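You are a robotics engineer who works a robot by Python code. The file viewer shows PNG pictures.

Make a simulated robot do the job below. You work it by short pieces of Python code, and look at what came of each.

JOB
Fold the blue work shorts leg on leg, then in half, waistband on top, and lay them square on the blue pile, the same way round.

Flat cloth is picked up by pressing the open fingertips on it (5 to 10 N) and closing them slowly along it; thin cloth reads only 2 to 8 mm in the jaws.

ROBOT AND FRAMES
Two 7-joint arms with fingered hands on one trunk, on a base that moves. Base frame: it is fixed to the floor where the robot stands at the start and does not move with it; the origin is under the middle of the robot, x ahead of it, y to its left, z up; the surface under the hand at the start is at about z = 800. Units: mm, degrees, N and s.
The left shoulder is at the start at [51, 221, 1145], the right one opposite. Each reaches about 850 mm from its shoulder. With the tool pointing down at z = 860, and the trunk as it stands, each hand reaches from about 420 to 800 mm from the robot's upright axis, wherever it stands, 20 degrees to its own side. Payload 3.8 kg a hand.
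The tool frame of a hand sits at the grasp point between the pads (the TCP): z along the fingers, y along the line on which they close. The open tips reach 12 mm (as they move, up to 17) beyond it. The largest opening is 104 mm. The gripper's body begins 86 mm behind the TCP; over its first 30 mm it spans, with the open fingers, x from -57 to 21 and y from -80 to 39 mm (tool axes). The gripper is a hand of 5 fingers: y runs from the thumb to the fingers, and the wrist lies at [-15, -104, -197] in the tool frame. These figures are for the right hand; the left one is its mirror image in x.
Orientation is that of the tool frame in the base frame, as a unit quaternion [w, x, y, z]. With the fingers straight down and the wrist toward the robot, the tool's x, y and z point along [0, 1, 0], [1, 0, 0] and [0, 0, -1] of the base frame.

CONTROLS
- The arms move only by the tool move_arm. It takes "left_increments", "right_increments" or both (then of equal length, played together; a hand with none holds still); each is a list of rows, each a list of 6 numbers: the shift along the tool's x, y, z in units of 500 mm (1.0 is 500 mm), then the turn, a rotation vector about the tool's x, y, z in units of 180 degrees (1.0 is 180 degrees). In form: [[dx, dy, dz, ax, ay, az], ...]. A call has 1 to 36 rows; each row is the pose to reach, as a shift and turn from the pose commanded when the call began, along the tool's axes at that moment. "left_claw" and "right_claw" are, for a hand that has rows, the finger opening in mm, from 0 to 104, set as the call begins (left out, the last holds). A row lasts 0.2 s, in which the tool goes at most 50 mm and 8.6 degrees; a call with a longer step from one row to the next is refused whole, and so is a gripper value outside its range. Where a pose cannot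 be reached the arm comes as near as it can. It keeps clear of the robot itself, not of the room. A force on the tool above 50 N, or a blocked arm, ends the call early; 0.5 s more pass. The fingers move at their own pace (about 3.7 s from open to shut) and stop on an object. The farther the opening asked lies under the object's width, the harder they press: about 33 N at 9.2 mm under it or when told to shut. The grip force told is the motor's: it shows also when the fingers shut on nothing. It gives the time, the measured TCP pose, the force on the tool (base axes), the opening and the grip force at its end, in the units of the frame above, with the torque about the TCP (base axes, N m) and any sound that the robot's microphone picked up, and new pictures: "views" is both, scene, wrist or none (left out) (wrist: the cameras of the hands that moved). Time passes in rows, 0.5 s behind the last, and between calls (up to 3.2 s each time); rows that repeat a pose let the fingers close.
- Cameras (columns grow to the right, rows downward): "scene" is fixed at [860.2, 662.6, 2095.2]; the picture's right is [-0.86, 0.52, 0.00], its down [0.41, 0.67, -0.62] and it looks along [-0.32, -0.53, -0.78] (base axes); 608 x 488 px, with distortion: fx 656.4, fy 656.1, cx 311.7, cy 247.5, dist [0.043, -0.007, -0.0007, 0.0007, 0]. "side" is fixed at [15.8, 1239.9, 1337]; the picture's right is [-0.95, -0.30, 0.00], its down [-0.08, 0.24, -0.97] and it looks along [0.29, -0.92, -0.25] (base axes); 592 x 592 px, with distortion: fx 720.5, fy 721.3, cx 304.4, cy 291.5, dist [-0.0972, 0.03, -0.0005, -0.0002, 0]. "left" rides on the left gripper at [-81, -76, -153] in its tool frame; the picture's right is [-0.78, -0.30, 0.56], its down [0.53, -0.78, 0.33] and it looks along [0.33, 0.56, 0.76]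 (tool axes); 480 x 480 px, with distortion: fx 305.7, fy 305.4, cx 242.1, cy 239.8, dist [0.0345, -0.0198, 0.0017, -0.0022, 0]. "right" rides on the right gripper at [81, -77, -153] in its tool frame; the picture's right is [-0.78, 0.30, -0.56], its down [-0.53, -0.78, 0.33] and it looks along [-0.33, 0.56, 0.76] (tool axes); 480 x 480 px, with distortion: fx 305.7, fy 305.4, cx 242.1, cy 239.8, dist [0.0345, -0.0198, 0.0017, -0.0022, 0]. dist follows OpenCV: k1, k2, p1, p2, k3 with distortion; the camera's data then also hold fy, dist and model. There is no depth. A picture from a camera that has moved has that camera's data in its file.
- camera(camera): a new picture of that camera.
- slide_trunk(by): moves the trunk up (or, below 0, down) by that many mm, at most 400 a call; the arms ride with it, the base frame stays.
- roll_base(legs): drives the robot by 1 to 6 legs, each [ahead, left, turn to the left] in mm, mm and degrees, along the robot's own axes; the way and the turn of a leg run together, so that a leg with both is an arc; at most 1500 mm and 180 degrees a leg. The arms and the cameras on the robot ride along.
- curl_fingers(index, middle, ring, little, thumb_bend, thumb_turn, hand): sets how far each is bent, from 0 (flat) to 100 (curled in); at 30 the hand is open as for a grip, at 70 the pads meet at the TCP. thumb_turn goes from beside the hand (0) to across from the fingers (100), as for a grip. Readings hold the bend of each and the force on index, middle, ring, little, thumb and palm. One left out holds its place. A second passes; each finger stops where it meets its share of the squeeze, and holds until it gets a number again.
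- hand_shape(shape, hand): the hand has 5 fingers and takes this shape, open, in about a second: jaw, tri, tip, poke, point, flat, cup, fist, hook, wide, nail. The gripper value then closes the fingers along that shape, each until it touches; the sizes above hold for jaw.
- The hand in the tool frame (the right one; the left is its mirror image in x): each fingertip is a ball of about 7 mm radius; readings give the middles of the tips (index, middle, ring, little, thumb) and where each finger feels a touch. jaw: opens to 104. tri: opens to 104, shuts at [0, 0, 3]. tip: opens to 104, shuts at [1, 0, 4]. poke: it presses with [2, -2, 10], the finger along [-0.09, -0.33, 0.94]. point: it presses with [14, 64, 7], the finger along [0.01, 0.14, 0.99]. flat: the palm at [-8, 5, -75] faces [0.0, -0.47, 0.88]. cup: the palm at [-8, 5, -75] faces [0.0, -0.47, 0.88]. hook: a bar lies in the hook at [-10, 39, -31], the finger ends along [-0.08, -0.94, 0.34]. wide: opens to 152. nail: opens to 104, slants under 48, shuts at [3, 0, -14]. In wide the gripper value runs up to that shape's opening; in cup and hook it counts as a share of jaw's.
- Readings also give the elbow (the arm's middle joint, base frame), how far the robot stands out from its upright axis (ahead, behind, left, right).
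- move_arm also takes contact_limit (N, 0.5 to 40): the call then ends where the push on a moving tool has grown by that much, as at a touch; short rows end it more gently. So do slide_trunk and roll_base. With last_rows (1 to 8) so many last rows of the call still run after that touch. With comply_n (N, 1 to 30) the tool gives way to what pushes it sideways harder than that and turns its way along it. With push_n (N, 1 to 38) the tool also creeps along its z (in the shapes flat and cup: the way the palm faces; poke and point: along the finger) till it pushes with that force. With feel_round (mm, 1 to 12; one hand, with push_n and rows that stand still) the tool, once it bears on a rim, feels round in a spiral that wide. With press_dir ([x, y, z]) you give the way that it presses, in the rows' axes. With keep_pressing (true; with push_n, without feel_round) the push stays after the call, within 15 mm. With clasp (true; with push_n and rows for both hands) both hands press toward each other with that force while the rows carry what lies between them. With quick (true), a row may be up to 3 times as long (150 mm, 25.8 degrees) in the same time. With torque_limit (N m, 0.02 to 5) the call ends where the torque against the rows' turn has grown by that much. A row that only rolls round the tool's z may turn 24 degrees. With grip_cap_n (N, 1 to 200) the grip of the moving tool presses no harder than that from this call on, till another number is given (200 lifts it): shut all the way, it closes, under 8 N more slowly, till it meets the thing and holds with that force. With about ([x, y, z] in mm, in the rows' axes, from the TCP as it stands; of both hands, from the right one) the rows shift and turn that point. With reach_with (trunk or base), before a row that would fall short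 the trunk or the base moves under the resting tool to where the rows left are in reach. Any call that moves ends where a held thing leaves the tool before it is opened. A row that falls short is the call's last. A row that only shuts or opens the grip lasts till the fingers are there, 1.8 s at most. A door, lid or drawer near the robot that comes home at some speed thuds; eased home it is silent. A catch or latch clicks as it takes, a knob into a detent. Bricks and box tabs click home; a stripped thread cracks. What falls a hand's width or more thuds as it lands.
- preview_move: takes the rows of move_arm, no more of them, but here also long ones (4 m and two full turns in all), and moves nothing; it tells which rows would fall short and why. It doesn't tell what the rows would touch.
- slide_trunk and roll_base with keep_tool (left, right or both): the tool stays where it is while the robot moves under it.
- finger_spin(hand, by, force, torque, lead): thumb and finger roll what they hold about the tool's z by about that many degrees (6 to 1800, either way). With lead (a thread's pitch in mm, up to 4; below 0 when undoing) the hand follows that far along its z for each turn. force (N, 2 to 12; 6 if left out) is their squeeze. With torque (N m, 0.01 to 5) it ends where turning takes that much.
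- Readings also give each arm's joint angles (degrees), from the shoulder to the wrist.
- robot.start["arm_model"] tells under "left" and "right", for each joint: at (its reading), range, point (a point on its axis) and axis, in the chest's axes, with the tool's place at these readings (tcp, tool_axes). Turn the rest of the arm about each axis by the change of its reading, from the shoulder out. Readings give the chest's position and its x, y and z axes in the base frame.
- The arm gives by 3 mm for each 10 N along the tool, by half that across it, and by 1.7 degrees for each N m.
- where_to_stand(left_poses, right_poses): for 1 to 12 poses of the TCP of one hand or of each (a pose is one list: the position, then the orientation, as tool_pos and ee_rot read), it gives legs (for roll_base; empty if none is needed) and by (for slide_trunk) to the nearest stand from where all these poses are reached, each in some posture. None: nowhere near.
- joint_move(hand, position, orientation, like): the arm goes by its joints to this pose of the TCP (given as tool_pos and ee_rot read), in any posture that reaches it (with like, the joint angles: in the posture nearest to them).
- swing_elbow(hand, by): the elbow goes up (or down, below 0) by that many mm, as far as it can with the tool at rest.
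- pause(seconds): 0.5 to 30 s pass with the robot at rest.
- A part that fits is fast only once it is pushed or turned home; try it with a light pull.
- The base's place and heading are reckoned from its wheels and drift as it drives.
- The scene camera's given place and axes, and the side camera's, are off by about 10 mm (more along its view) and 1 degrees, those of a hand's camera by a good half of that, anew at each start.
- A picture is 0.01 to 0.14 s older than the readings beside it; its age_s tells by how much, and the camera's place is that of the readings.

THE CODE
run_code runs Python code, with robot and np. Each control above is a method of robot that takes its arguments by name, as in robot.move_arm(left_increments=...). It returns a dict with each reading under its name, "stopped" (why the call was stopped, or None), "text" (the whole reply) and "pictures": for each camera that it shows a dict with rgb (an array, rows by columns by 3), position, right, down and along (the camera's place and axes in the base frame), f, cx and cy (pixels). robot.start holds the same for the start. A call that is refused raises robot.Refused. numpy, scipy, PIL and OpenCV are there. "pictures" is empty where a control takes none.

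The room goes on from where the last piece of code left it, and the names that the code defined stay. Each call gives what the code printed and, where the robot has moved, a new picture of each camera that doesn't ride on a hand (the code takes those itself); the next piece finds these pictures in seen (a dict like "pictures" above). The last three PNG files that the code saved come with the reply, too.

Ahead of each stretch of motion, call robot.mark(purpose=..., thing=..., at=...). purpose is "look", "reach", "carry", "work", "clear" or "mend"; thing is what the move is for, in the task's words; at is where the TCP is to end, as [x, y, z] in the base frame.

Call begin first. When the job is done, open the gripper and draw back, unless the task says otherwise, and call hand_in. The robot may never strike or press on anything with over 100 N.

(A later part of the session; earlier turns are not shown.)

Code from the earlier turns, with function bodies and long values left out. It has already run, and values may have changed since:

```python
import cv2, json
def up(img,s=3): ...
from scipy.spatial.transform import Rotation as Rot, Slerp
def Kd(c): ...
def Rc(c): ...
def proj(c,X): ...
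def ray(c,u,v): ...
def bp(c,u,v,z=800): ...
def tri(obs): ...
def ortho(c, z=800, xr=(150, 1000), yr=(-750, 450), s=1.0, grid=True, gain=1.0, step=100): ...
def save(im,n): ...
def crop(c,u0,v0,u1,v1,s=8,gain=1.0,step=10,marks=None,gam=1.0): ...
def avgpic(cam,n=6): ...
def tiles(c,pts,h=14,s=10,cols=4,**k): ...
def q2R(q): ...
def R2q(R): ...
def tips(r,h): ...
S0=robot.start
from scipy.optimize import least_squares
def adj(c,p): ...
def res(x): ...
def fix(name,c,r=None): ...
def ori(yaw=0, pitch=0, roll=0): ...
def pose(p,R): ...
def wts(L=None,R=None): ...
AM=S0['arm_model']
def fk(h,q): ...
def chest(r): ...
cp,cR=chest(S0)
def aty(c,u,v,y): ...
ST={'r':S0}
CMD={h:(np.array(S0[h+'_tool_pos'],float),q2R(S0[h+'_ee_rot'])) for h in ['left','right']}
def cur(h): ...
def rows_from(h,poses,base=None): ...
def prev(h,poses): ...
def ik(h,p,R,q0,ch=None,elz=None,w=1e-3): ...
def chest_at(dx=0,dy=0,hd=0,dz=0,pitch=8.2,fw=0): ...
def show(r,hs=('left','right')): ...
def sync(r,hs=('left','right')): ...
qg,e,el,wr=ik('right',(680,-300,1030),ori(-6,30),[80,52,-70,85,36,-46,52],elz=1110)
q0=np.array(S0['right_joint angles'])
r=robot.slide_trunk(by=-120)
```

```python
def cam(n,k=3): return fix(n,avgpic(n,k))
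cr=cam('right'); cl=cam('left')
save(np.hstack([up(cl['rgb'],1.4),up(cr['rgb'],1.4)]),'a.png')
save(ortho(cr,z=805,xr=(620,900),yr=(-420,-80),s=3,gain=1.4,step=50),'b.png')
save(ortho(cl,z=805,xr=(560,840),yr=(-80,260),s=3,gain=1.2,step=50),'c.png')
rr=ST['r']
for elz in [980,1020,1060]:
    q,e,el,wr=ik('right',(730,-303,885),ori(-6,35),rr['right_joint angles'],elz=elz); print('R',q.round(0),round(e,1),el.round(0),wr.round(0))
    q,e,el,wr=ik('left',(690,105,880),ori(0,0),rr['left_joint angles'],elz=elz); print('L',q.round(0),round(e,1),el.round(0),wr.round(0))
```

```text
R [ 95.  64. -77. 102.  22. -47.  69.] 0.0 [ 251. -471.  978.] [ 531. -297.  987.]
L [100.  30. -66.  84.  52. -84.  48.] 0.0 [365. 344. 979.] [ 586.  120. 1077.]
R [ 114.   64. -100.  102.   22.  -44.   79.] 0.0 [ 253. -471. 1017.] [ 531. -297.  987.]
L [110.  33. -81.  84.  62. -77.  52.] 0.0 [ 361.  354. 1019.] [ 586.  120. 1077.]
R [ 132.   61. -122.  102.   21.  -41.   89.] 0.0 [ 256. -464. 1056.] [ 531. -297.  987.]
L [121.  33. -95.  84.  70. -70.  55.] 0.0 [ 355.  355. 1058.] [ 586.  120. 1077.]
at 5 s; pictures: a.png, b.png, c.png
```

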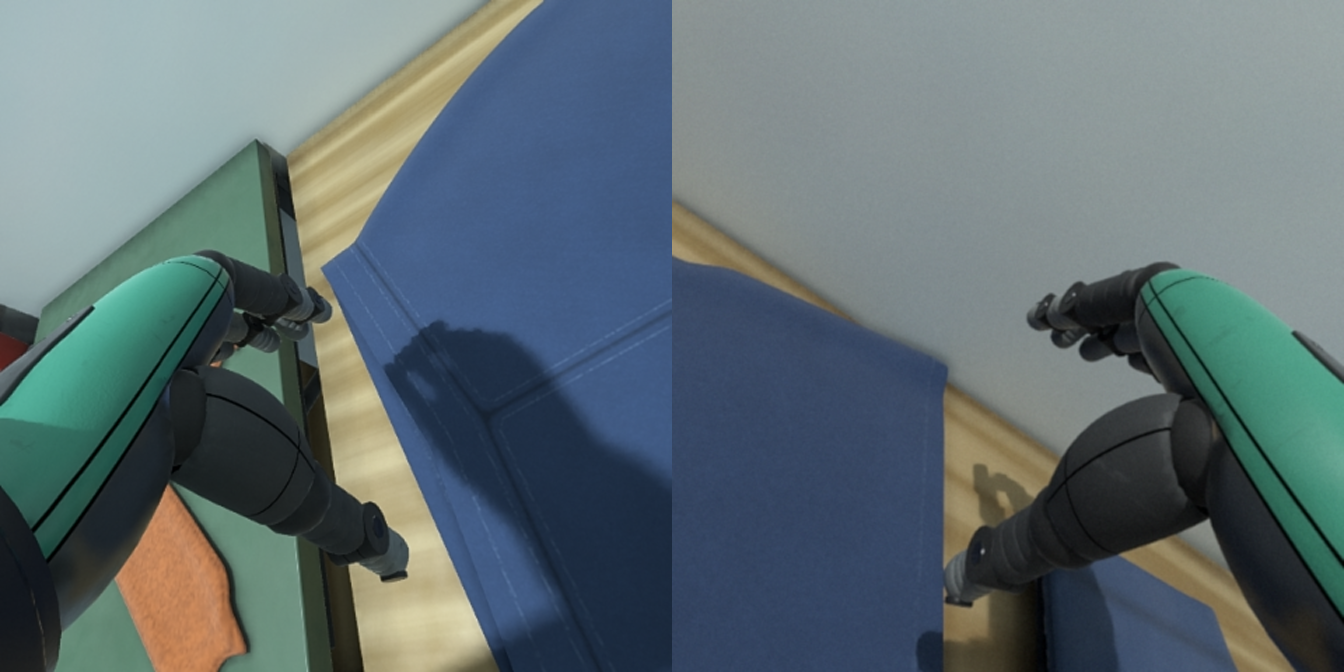

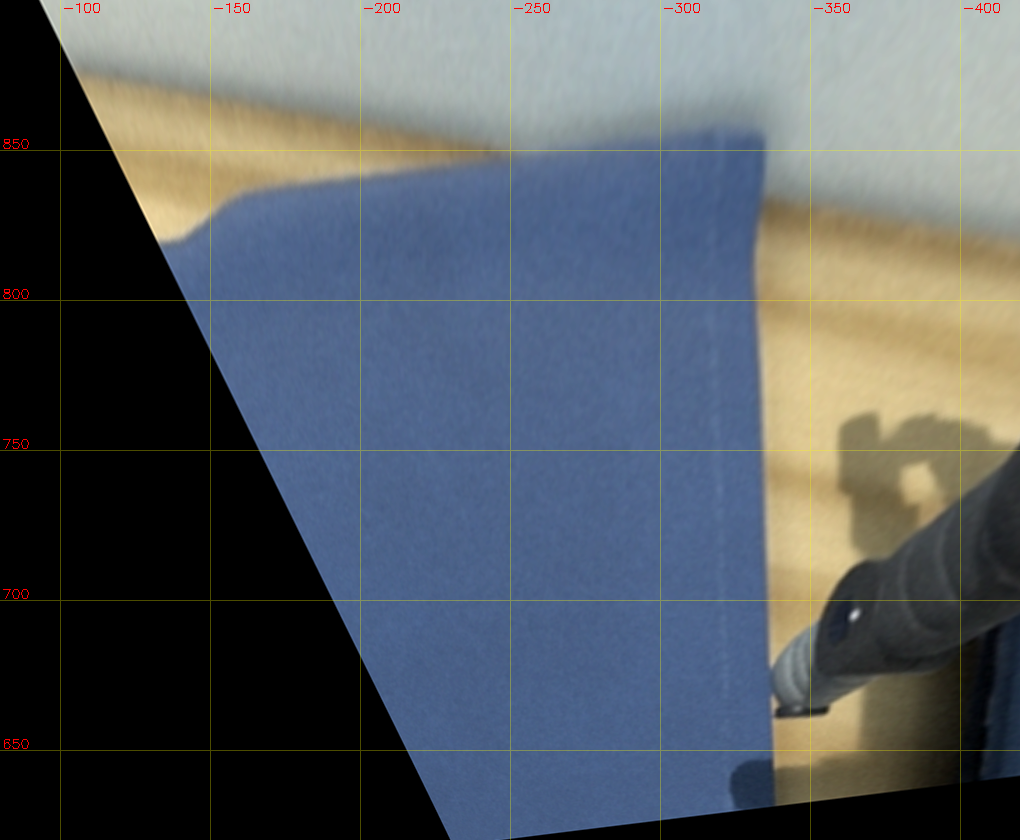

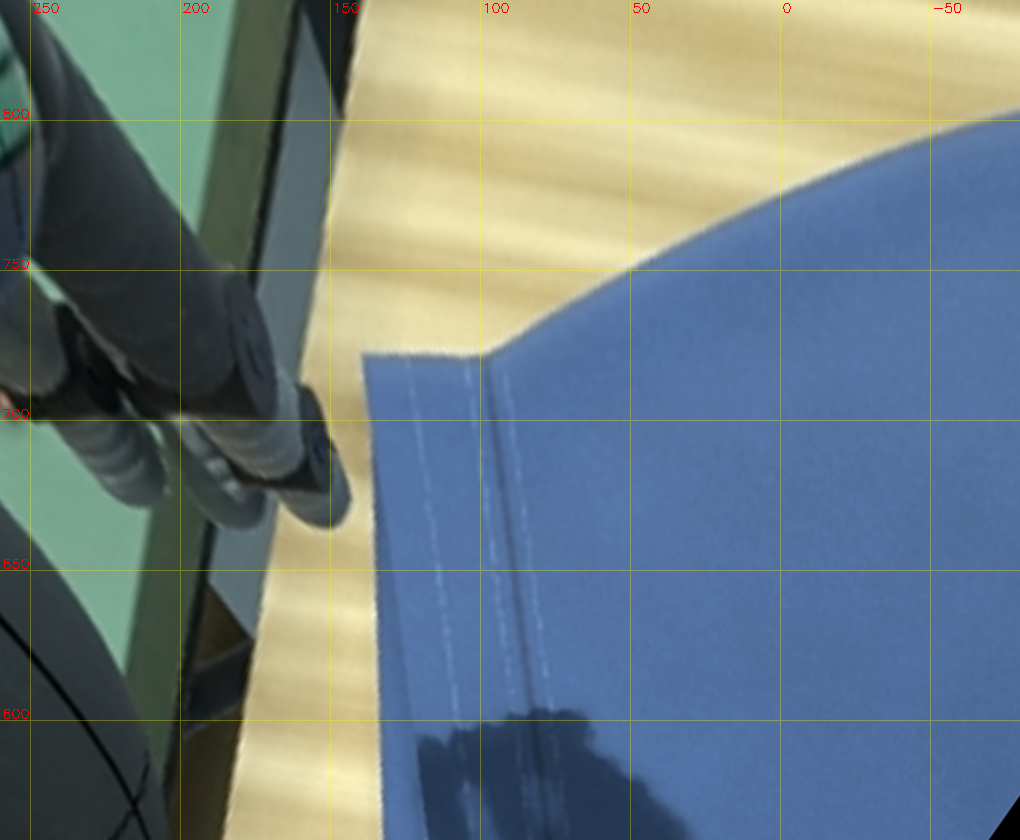

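```python
ql,e,el,wr=ik('left',(680,105,880),ori(0,0),rr['left_joint angles'],elz=1025)
qr,e,el,wr=ik('right',(730,-303,885),ori(-6,35),rr['right_joint angles'],elz=1020)
robot.mark(purpose='reach',thing='far waistband corner of the blue work shorts',at=[680,105,880])
r=robot.joint_move(hand='left',position=[680,105,880],orientation=R2q(ori(0,0)),like=[float(v) for v in ql]); sync(r)
robot.mark(purpose='reach',thing='far hem corner of the blue work shorts',at=[730,-303,885])
r=robot.joint_move(hand='right',position=[730,-303,885],orientation=R2q(ori(-6,35)),like=[float(v) for v in qr]); sync(r); show(r)
CMD['left']=(np.array([680,105,880.]),ori(0,0)); CMD['right']=(np.array([730,-303,885.]),ori(-6,35))
cr=cam('right'); cl=cam('left')
save(np.hstack([up(cl['rgb'],1.4),up(cr['rgb'],1.4)]),'a.png')
```

```text
t 9.1 stopped None
left [680.2, 104.5, 879.3] z [-0. -0. -1.] y [ 1. -0. -0.] F [0.1, -0.2, -0.2] w 103.6 gf 0.0 ff [0.0, 0.0, 0.0, 0.1, 0.0, 0.0] q [109.3, 34.0, -79.1, 87.0, 60.8, -78.4, 53.0] el [359.0, 359.7, 1013.0]
right [730.4, -303.3, 884.7] z [ 0.57 -0.06 -0.82] y [ 0.81 -0.08  0.58] F [0.8, 0.2, 0.0] w 104.0 gf 0.0 ff [0.0, 0.1, 0.0, 0.0, 0.0, 0.0] q [110.2, 64.6, -94.7, 102.0, 22.1, -44.7, 76.1] el [252.1, -471.8, 1006.1]
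base [-2.2, -2.1, 0.2] chest [63.2, -0.1, 1017.1] [0.9474, 0.0, -0.32] trunk [-103.0, 353.0]
at 9 s; pictures: scene, side, a.png
```

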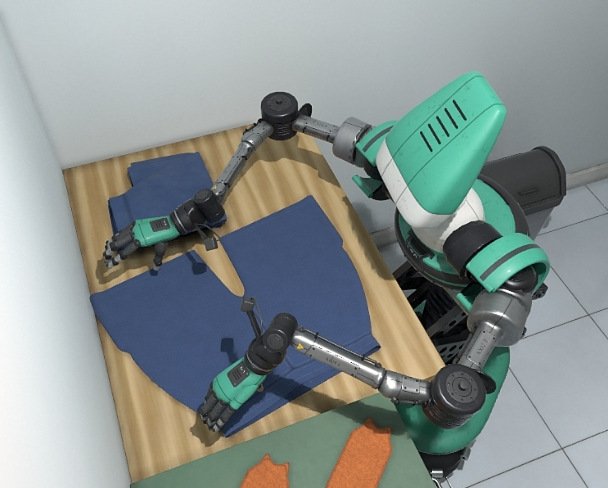

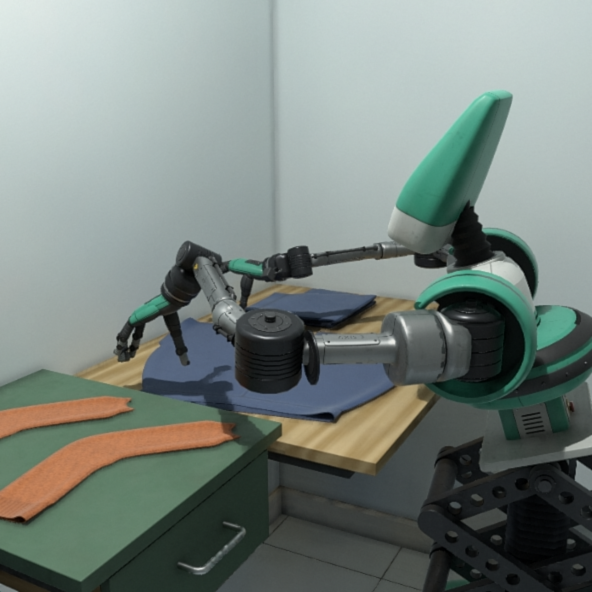

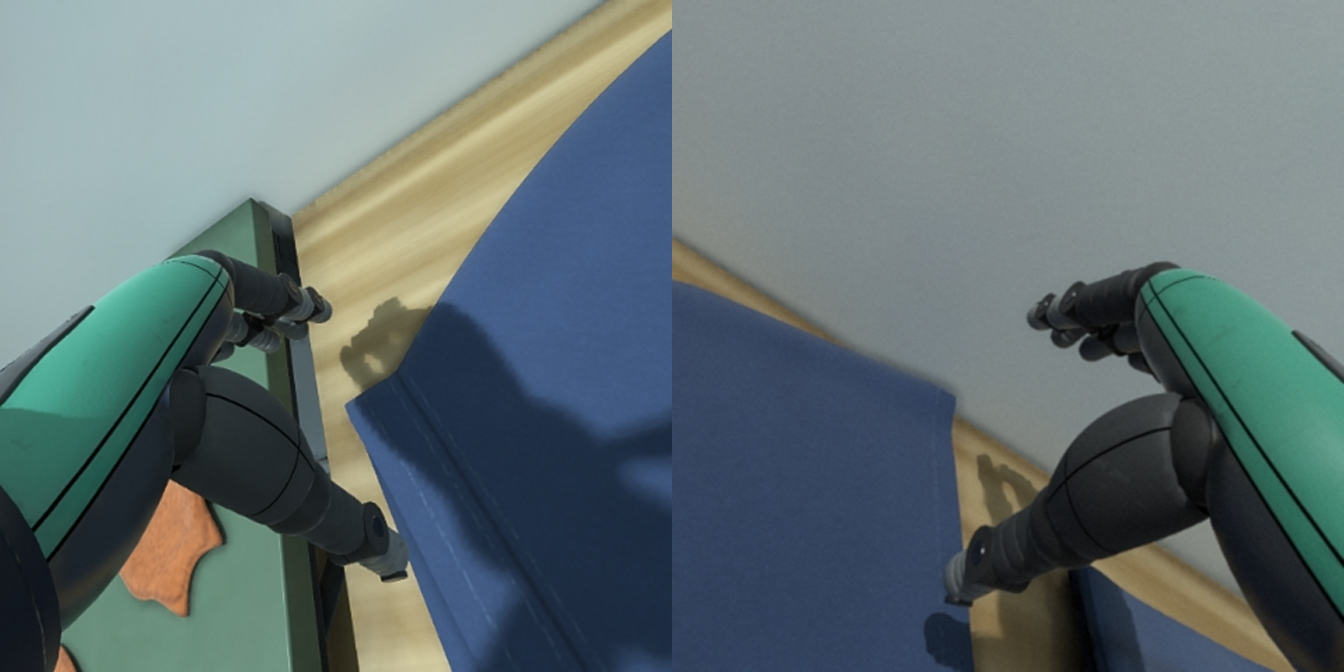

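```python
def ss(s): return s*s*(3-2*s)
def seg(a,b,n,ease=True):
    sl=Slerp([0,1],Rot.from_matrix([a[1],b[1]])); out=[]
    for i in range(1,n+1):
        s=ss(i/n) if ease else i/n
        out.append((np.asarray(a[0],float)*(1-s)+np.asarray(b[0],float)*s,sl(s).as_matrix()))
    return out
def mv(L=None,R=None,lc=None,rc=None,resync=False,**kw):
    a={}
    if L is not None: a['left_increments']=rows_from('left',L)
    if R is not None: a['right_increments']=rows_from('right',R)
    if lc is not None: a['left_claw']=lc
    if rc is not None: a['right_claw']=rc
    r=robot.move_arm(**a,**kw); ST['r']=r
    for h,Pp in (('left',L),('right',R)):
        if Pp is None: continue
        m=(np.array(r[h+'_tool_pos'],float),q2R(r[h+'_ee_rot']))
        if r['stopped'] or resync or 'push_n' in kw or np.linalg.norm(m[0]-Pp[-1][0])>6: CMD[h]=m
        else: CMD[h]=(np.array(Pp[-1][0],float),Pp[-1][1])
    return r
robot.mark(purpose='reach',thing='far edge of the blue work shorts',at=[805,-303,835])
L=seg(CMD['left'],((707,107,832),ori(0,0)),16); R=seg(CMD['right'],((803,-303,836),ori(-6,35)),16)
r=mv(L,R,lc=38,rc=13); show(r)
for h in ['left','right']: print(h,r[h+'_fingertips'],tips(r,h).round(0).tolist())
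cr=cam('right'); cl=cam('left')
save(np.hstack([up(cl['rgb'],1.4),up(cr['rgb'],1.4)]),'a.png')
```

```text
t 14.3 stopped None
left [707.1, 107.2, 831.9] z [-0. -0. -1.] y [ 1. -0. -0.] F [0.0, 0.2, 0.0] w 39.2 gf 0.0 ff [0.1, 0.1, 0.0, 0.0, 0.0, 0.0] q [104.7, 31.3, -80.4, 80.3, 57.5, -72.3, 51.1] el [365.1, 347.9, 993.1]
right [803.2, -302.7, 835.7] z [ 0.57 -0.06 -0.82] y [ 0.81 -0.08  0.58] F [0.6, 0.2, 0.0] w 12.4 gf 0.0 ff [0.1, 0.0, 0.0, 0.1, 0.0, 0.0] q [104.5, 50.9, -95.2, 79.9, 17.7, -35.3, 79.6] el [306.1, -429.1, 988.0]
base [-2.2, -2.1, 0.2] chest [62.5, 0.1, 1018.1] [0.9479, 0.0, -0.3186] trunk [-103.0, 353.0]
left [[-5.8, 26.0, 4.5], [11.6, 26.3, 4.1], [26.5, 25.4, 0.1], [41.7, 27.7, -12.3], [0.3, -26.8, 2.6]] [[733.0, 101.0, 827.0], [733.0, 119.0, 828.0], [733.0, 134.0, 832.0], [735.0, 149.0, 844.0], [680.0, 108.0, 829.0]]
right [[6.2, 12.7, 3.6], [-11.1, 14.0, 4.4], [-27.3, 13.8, 0.3], [-42.8, 15.9, -12.2], [0.2, -13.6, 3.5]] [[816.0, -298.0, 840.0], [816.0, -315.0, 840.0], [812.0, -331.0, 843.0], [805.0, -346.0, 855.0], [794.0, -302.0, 825.0]]
at 14 s; pictures: scene, side, a.png
```

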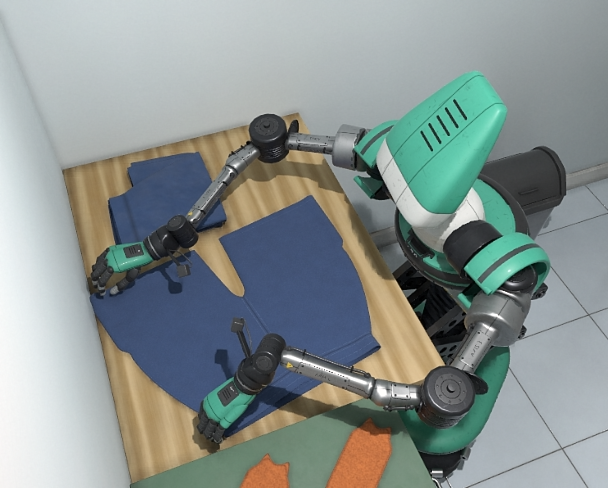

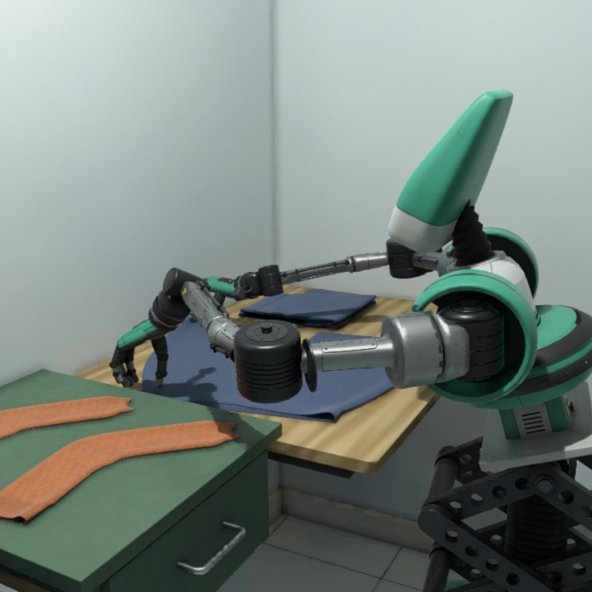

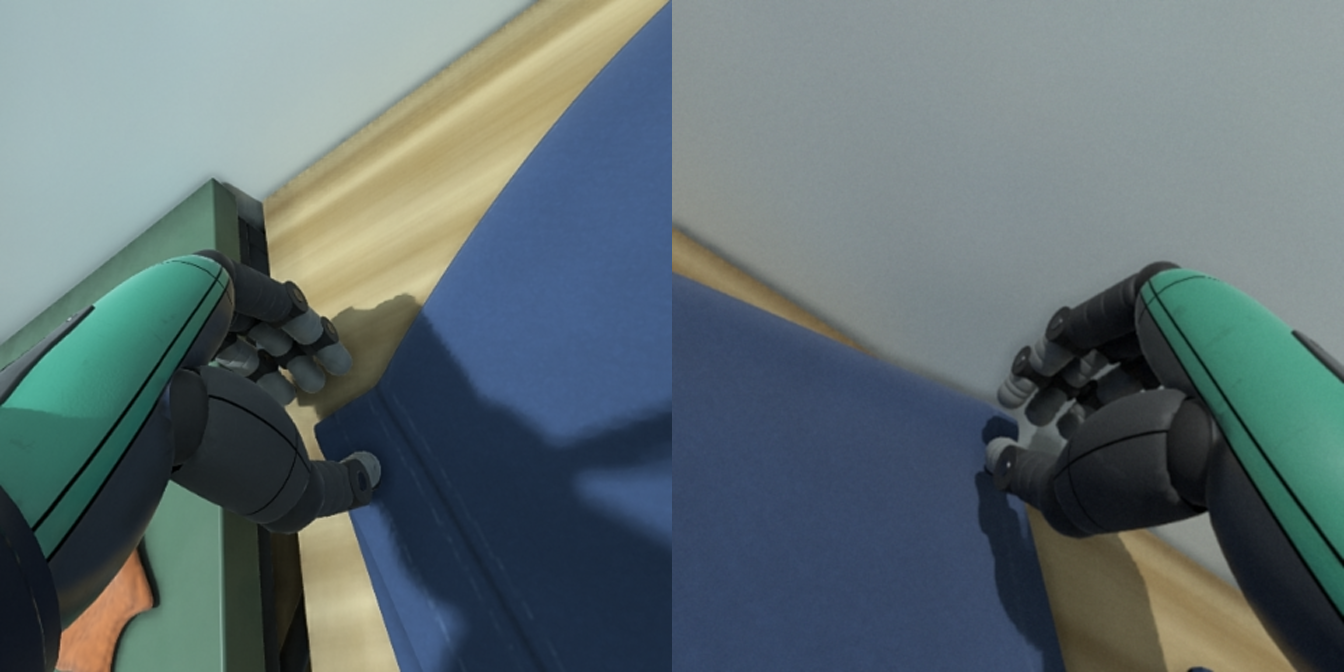

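```python
robot.mark(purpose='reach',thing='far hem corner of the blue work shorts',at=[806,-303,820])
R=seg(CMD['right'],((806,-303,828),ori(-6,28)),2,False)+seg(((806,-303,828),ori(-6,28)),((806,-303,810),ori(-6,28)),6,False)
r=mv(None,R,contact_limit=3); show(r,['right']); print(r['text'])
print(tips(r,'right').round(1).tolist())
cr=cam('right')
save(up(cr['rgb'],2),'a.png')
```

```text
t 16.3 stopped stopped in row 7 (right hand): the force on the tool changed by as much as was asked; the commanded pose now lies on the row's line, as far along as the tool got
right [806.2, -303.1, 820.4] z [ 0.47 -0.05 -0.88] y [ 0.88 -0.09  0.47] F [0.2, 0.3, 1.5] w 13.2 gf 0.0 ff [0.0, 0.0, 0.1, 0.1, 0.0, 0.0] q [107.0, 47.9, -97.9, 74.6, 32.8, -34.7, 68.6] el [317.0, -418.0, 996.0]
base [-2.2, -2.1, 0.2] chest [62.2, 0.2, 1018.1] [0.948, 0.0, -0.3184] trunk [-104.0, 353.0]
time_s: 16.3
left_tool_pos: [707.2, 107.2, 831.6]
left_ee_rot: [0.001, 0.708, 0.706, -0.003]
left_wrist_force: [-0.3, 0.0, 0.0]
left_ft_torque: [0.01, -0.03, 0.01]
left_grip_width: 39.2
left_grip_force: 0.1
left_shape: jaw
left_bend: [56.0, 56.0, 56.0, 56.0, 55.0, 100.0]
left_finger forces: [0.1, 0.1, 0.1, 0.0, 0.1, 0.1]
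left_fingertips: [[-5.8, 26.0, 4.5], [11.6, 26.3, 4.1], [26.5, 25.4, 0.1], [41.7, 27.7, -12.3], [0.3, -26.8, 2.6]]
left_joint angles: [104.7, 31.2, -80.5, 80.2, 57.5, -72.2, 51.1]
left_elbow: [365.0, 348.1, 991.9]
right_tool_pos: [806.2, -303.1, 820.4]
right_ee_rot: [0.179, 0.721, 0.649, 0.164]
right_wrist_force: [0.2, 0.3, 1.5]
right_ft_torque: [0.01, 0.0, -0.02]
right_grip_width: 13.2
right_grip_force: 0.0
right_shape: jaw
right_bend: [66.0, 65.0, 65.0, 65.0, 65.0, 100.0]
right_finger forces: [0.0, 0.0, 0.1, 0.1, 0.0, 0.0]
right_fingertips: [[6.2, 12.7, 3.6], [-11.1, 14.0, 4.4], [-27.3, 13.8, 0.3], [-42.8, 15.9, -12.2], [0.2, -13.6, 3.5]]
right_joint angles: [107.0, 47.9, -97.9, 74.6, 32.8, -34.7, 68.6]
right_elbow: [317.0, -418.0, 996.0]
right joints allow a turn about the tool's z of: [90.0, -20.0]
trunk travel left (down, up): [-104.0, 353.0]
robot x, y, heading: [-2.2, -2.1, 0.2]
stands out: [840.0, 330.0, 420.0, 490.0]
chest position: [62.2, 0.2, 1018.1]
chest axes: [[0.948, 0.0, -0.3184], [-0.0001, 1.0, -0.0001], [0.3184, 0.0001, 0.948]]
stopped in row 7 (right hand): the force on the tool changed by as much as was asked; the commanded pose now lies on the row's line, as far along as the tool got
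[[819.7, -298.3, 823.2], [819.4, -315.6, 823.1], [815.6, -331.6, 826.5], [810.0, -346.6, 838.5], [795.9, -301.8, 810.9]]
at 16 s; pictures: scene, side, a.png
```

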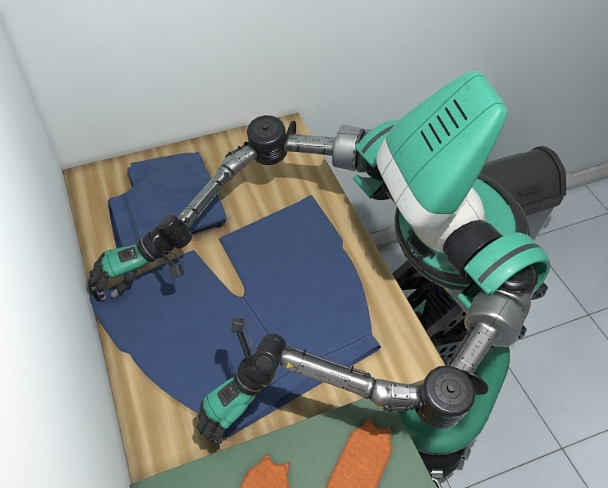

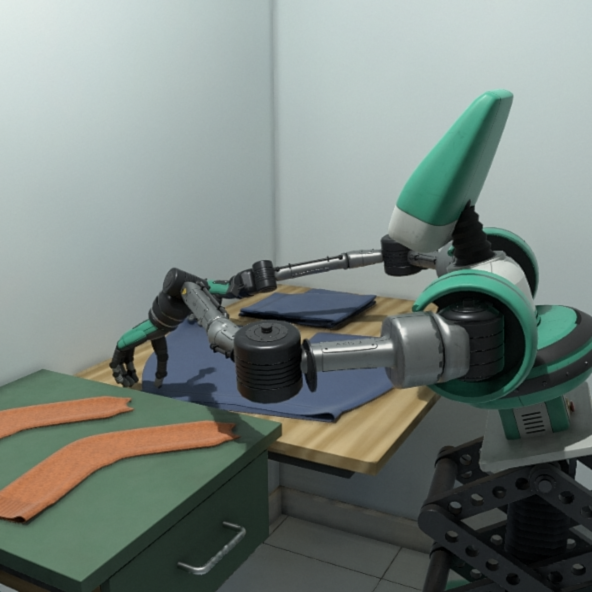

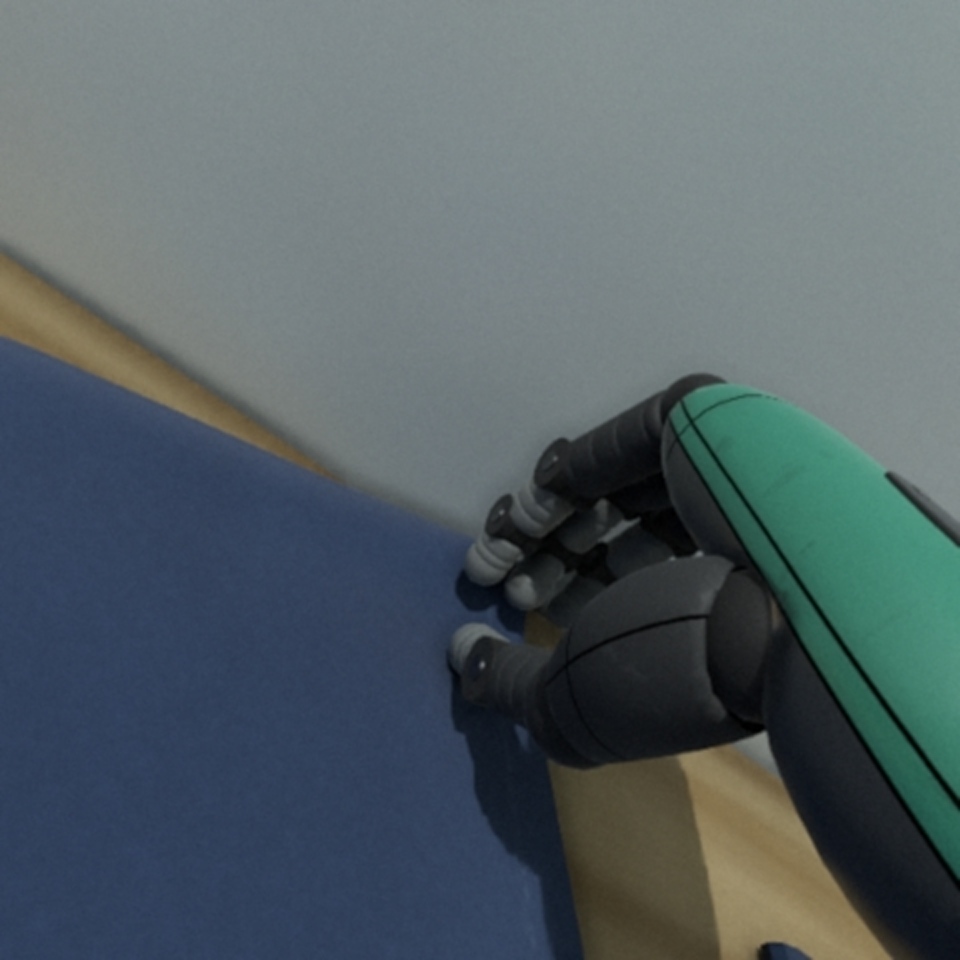

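```python
def down(h): return [float(v) for v in CMD[h][1].T@np.array([0,0,-1.])]
p,R0=CMD['right']
robot.mark(purpose='work',thing='far hem corner of the blue work shorts, drawn off the wall',at=[744,-303,820])
R=seg((p,R0),(p+[-62,0,0],R0),9)
r=mv(None,R,push_n=4,press_dir=down('right')); show(r,['right'])
print(tips(r,'right').round(1).tolist())
cr=cam('right'); sc=cam('scene')
save(up(cr['rgb'],2),'a.png')
save(ortho(sc,z=806,xr=(450,920),yr=(-450,200),s=2,gain=1.3,step=50),'b.png')
save(crop(cam('side'),130,270,450,440,4,gain=1.2,gam=0.8,step=20),'c.png')
```

```text
t 18.7 stopped None
right [744.7, -302.1, 820.5] z [ 0.47 -0.04 -0.88] y [ 0.88 -0.09  0.47] F [1.5, 0.1, 5.0] w 13.6 gf 0.0 ff [0.0, 0.1, 0.0, 0.0, 0.0, 0.1] q [105.2, 59.3, -95.4, 93.3, 26.2, -41.6, 73.7] el [274.0, -457.2, 992.9]
base [-2.2, -2.1, 0.2] chest [62.0, 0.4, 1018.2] [0.9481, -0.0001, -0.3181] trunk [-104.0, 353.0]
[[758.2, -297.2, 823.4], [757.9, -314.6, 823.2], [754.2, -330.5, 826.7], [748.6, -345.6, 838.6], [734.5, -300.8, 811.0]]
at 19 s; pictures: scene, side, a.png, b.png, c.png
```

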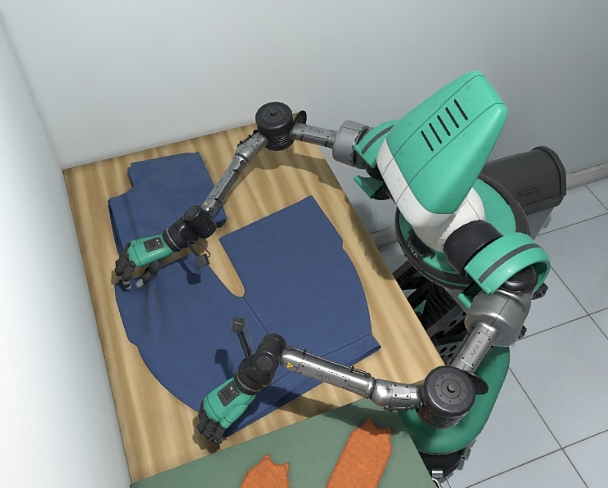

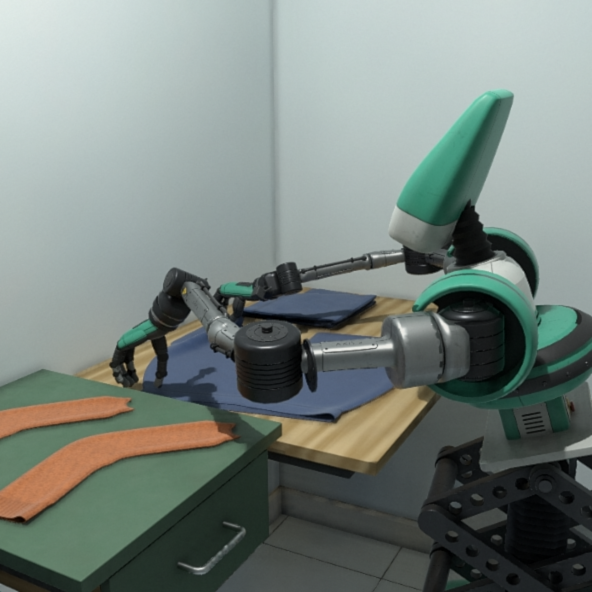

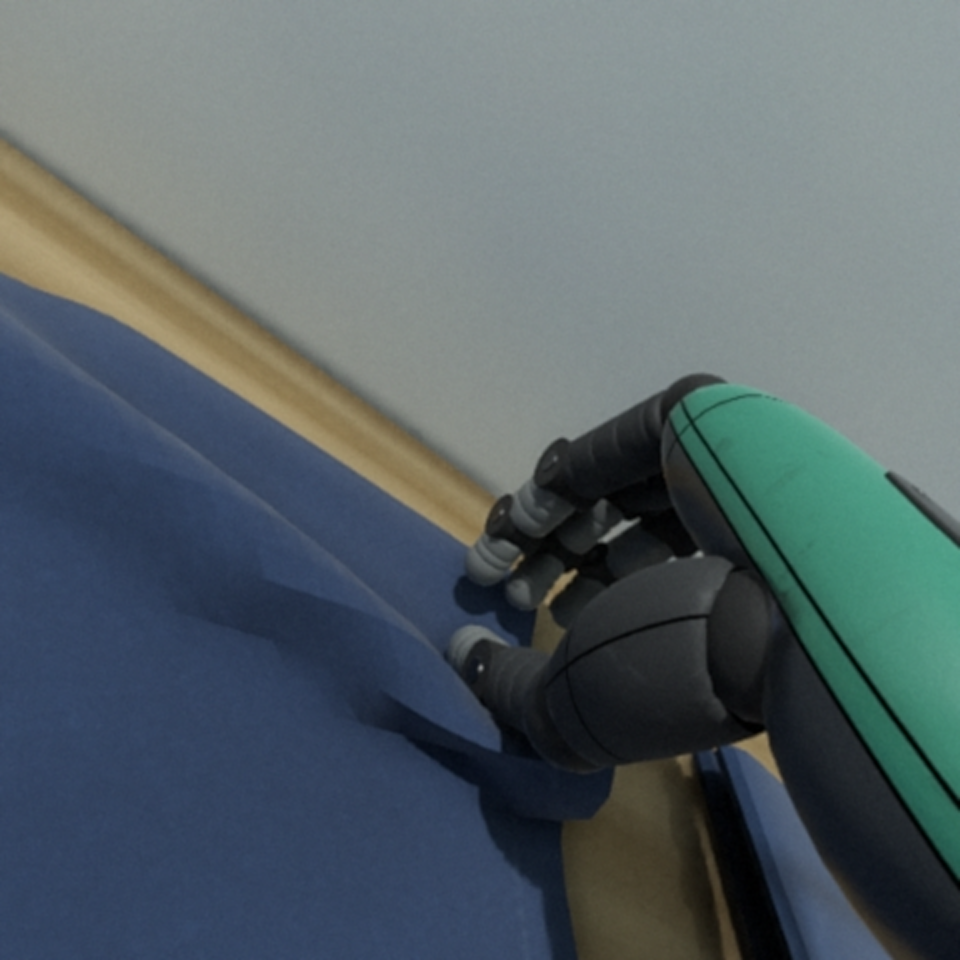

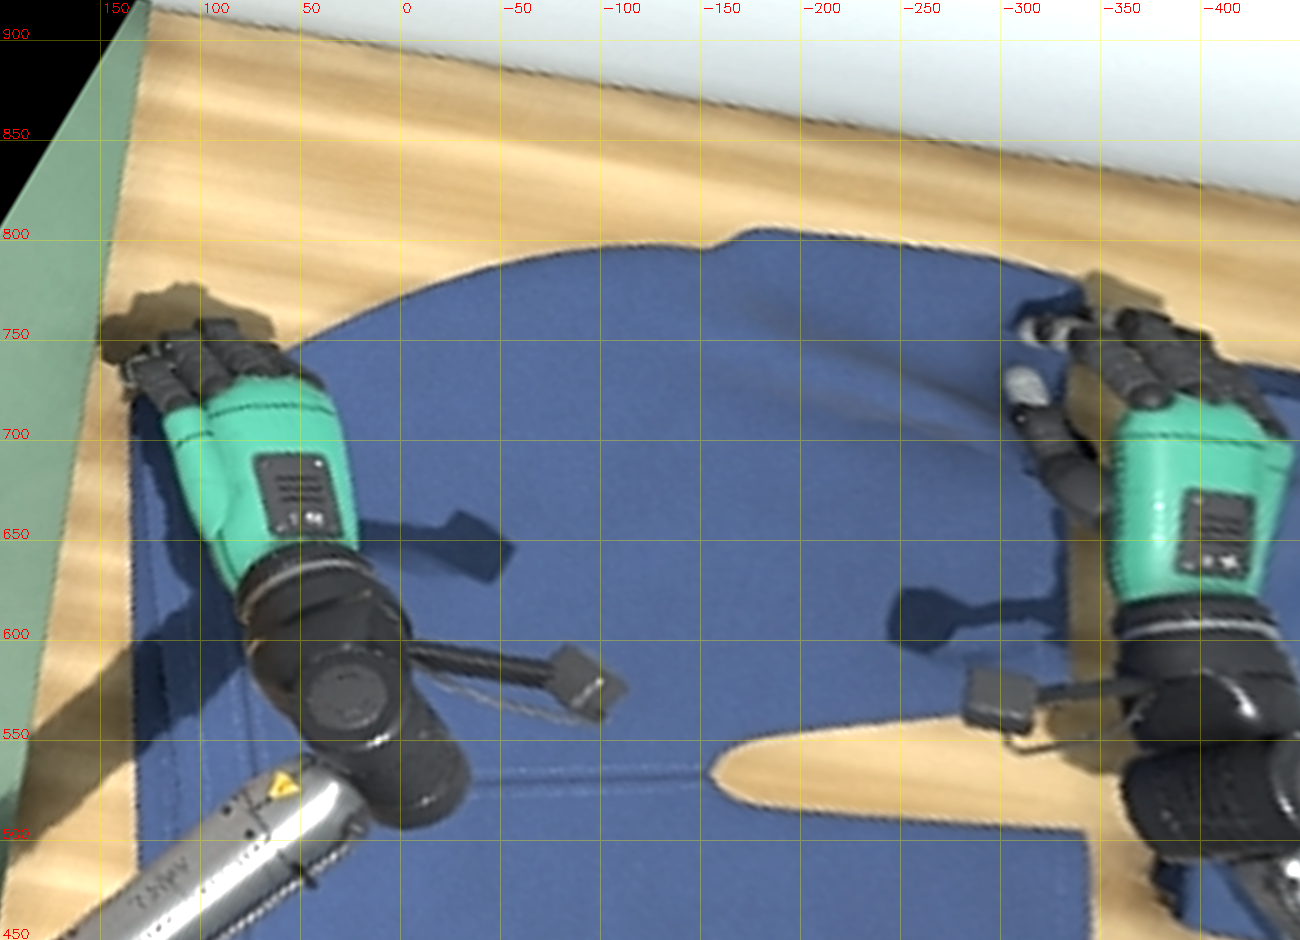

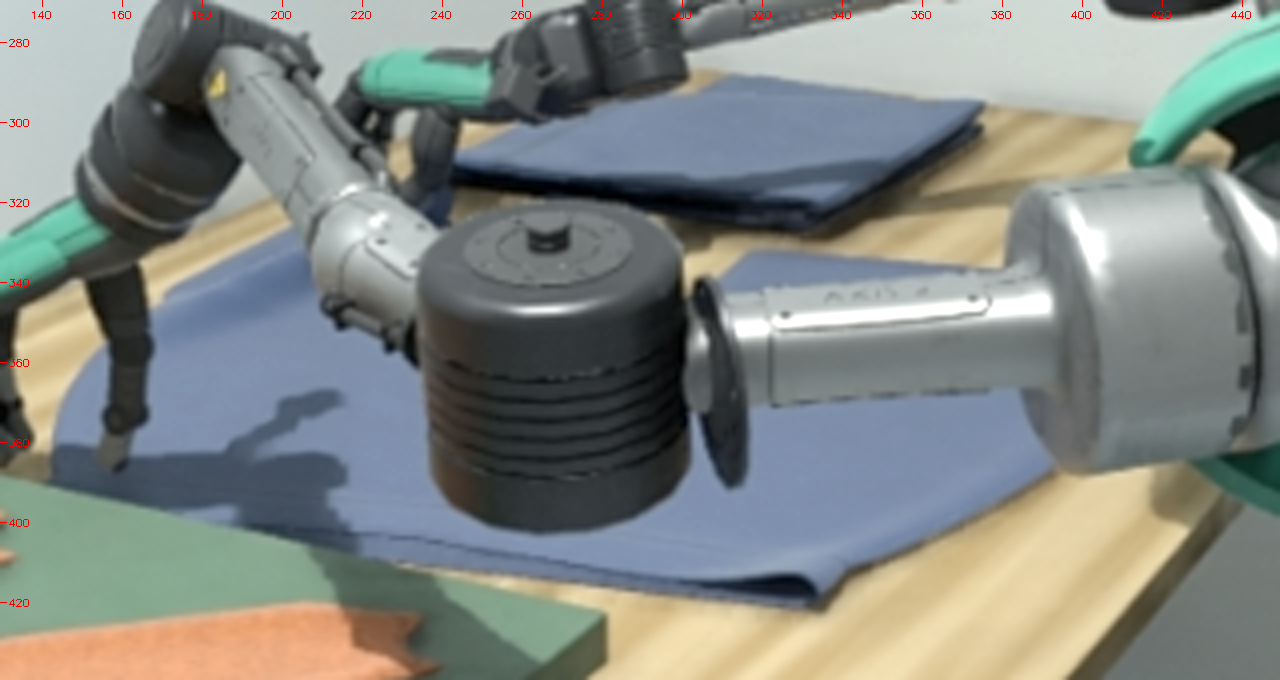

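```python
robot.mark(purpose='reach',thing='far edge of the blue work shorts',at=[776,-300,812])
a=CMD['right']; b=(a[0]+[3,0,8],ori(-7,25)); c=(np.array([776,-300,826.]),ori(-10,0))
R=[b]+seg(b,c,6)
r=mv(None,R,rc=39); show(r,['right'])
print(tips(r,'right').round(1).tolist())
cr=cam('right'); sc=cam('scene'); cl=cam('left')
save(np.hstack([up(cl['rgb'],1.4),up(cr['rgb'],1.4)]),'a.png')
def omark(im,pts,xr,yr,s,col=(255,0,0)):
    for p in pts: cv2.circle(im,(int((yr[1]-p[1])*s),int((xr[1]-p[0])*s)),int(7*s),col,1)
    return im
xr,yr=(680,860),(-390,-220)
A=omark(ortho(cr,z=806,xr=xr,yr=yr,s=3.5,gain=1.5,step=20),tips(r,'right'),xr,yr,3.5)
xr,yr=(610,790),(20,190)
B=omark(ortho(cl,z=807,xr=xr,yr=yr,s=3.5,gain=1.5,step=20),tips(r,'left'),xr,yr,3.5)
save(np.hstack([B,A]),'b.png')
```

```text
t 20.5 stopped None
right [776.1, -300.9, 821.8] z [-0.01 -0.   -1.  ] y [ 0.98 -0.18 -0.01] F [-0.9, 0.2, -0.3] w 39.2 gf 0.0 ff [0.0, 0.1, 0.0, 0.0, 0.0, 0.0] q [111.2, 36.9, -92.4, 55.5, 72.5, -59.1, 34.2] el [351.1, -373.1, 1016.0]
base [-2.2, -2.1, 0.2] chest [62.7, 0.1, 1018.1] [0.9478, 0.0, -0.3189] trunk [-104.0, 353.0]
[[803.8, -299.4, 817.4], [799.5, -316.3, 817.4], [798.5, -333.4, 821.0], [797.4, -349.0, 833.4], [748.8, -296.1, 819.2]]
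at 21 s; pictures: scene, side, a.png, b.png
```

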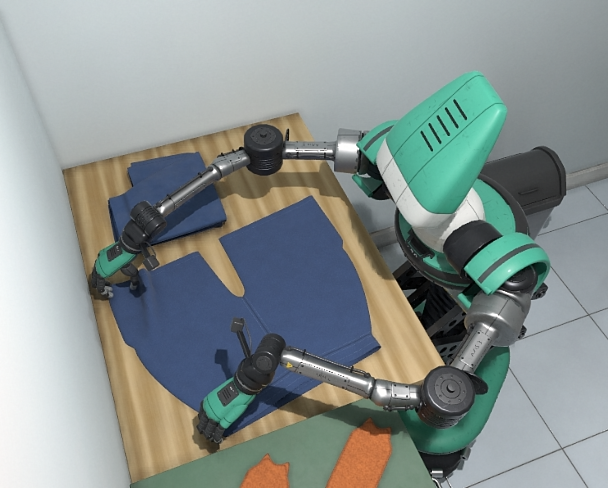

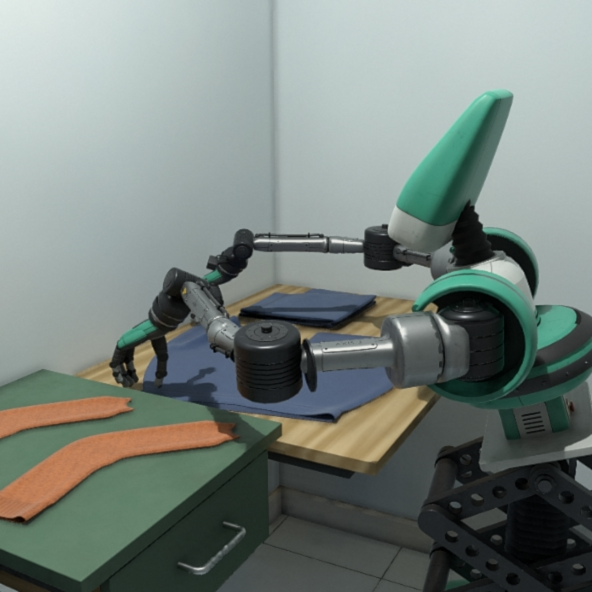

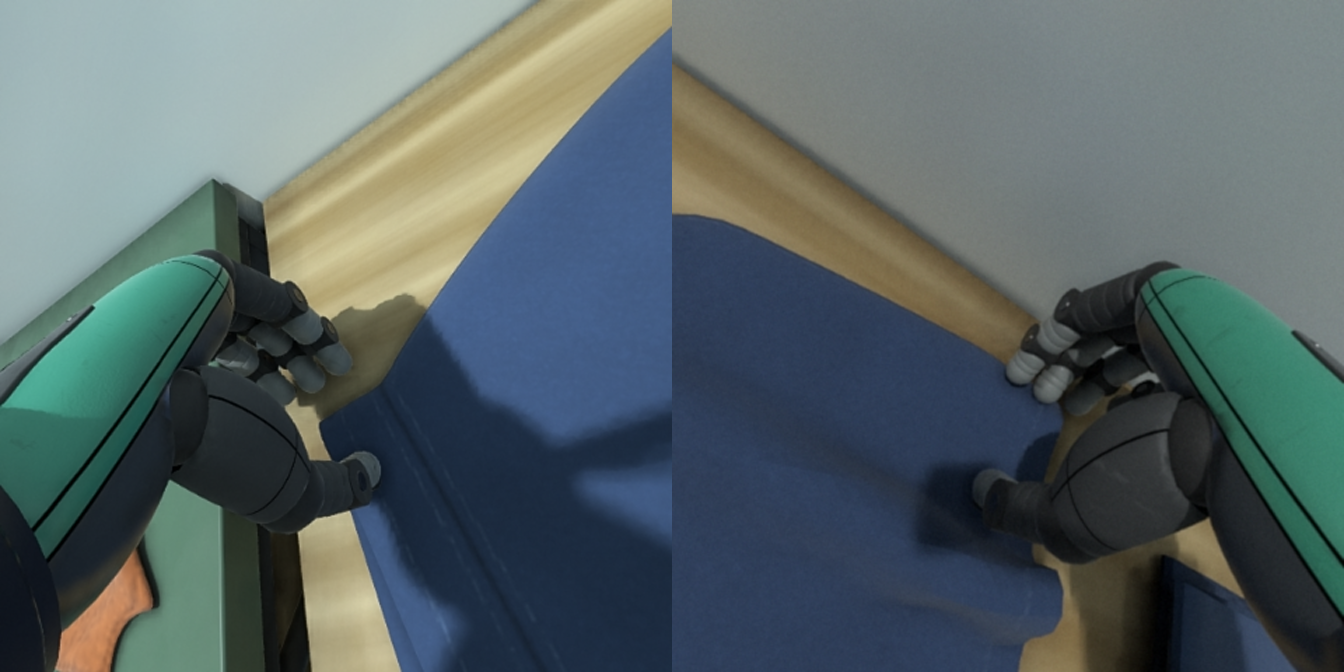

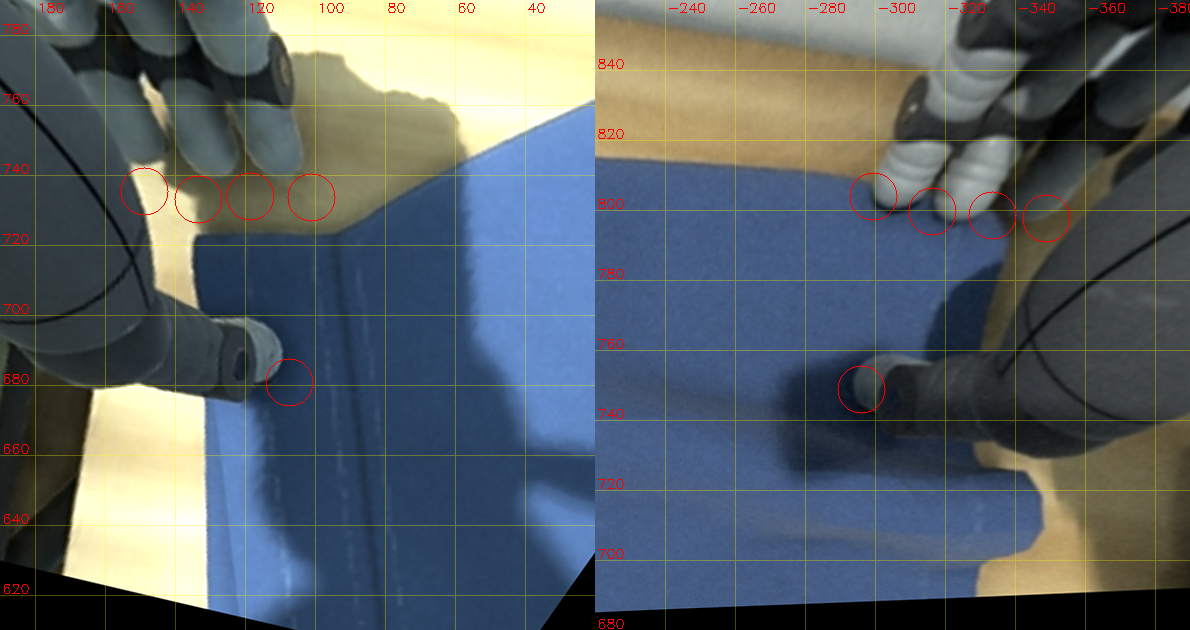

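```python
sync(ST['r'],['right']); print(ST['r']['stands out'])
sd=cam('side')
Tl=tips(ST['r'],'left'); Tr=tips(ST['r'],'right')
a=crop(sd,100,300,190,400,7,gam=0.7,marks=proj(sd,Tl))
b=crop(sc,75,235,165,335,7,gam=0.7,marks=proj(sc,np.vstack([Tr,[[x,y,800] for x,y in [(846,-280),(843,-300),(838,-330)]]])))
save(np.hstack([a,b]),'a.png')
save(ortho(sc,z=809,xr=(680,880),yr=(-420,-120),s=4,gain=1.3,step=20),'b.png')
for uv in [(111,345),(113,356),(114,366)]: print(uv,aty(sd,*uv,125).round(0))
```

```text
[840.0, 330.0, 420.0, 440.0]
(111, 345) [765. 125. 900.]
(113, 356) [763. 125. 878.]
(114, 366) [762. 125. 858.]
at 21 s; pictures: a.png, b.png
```

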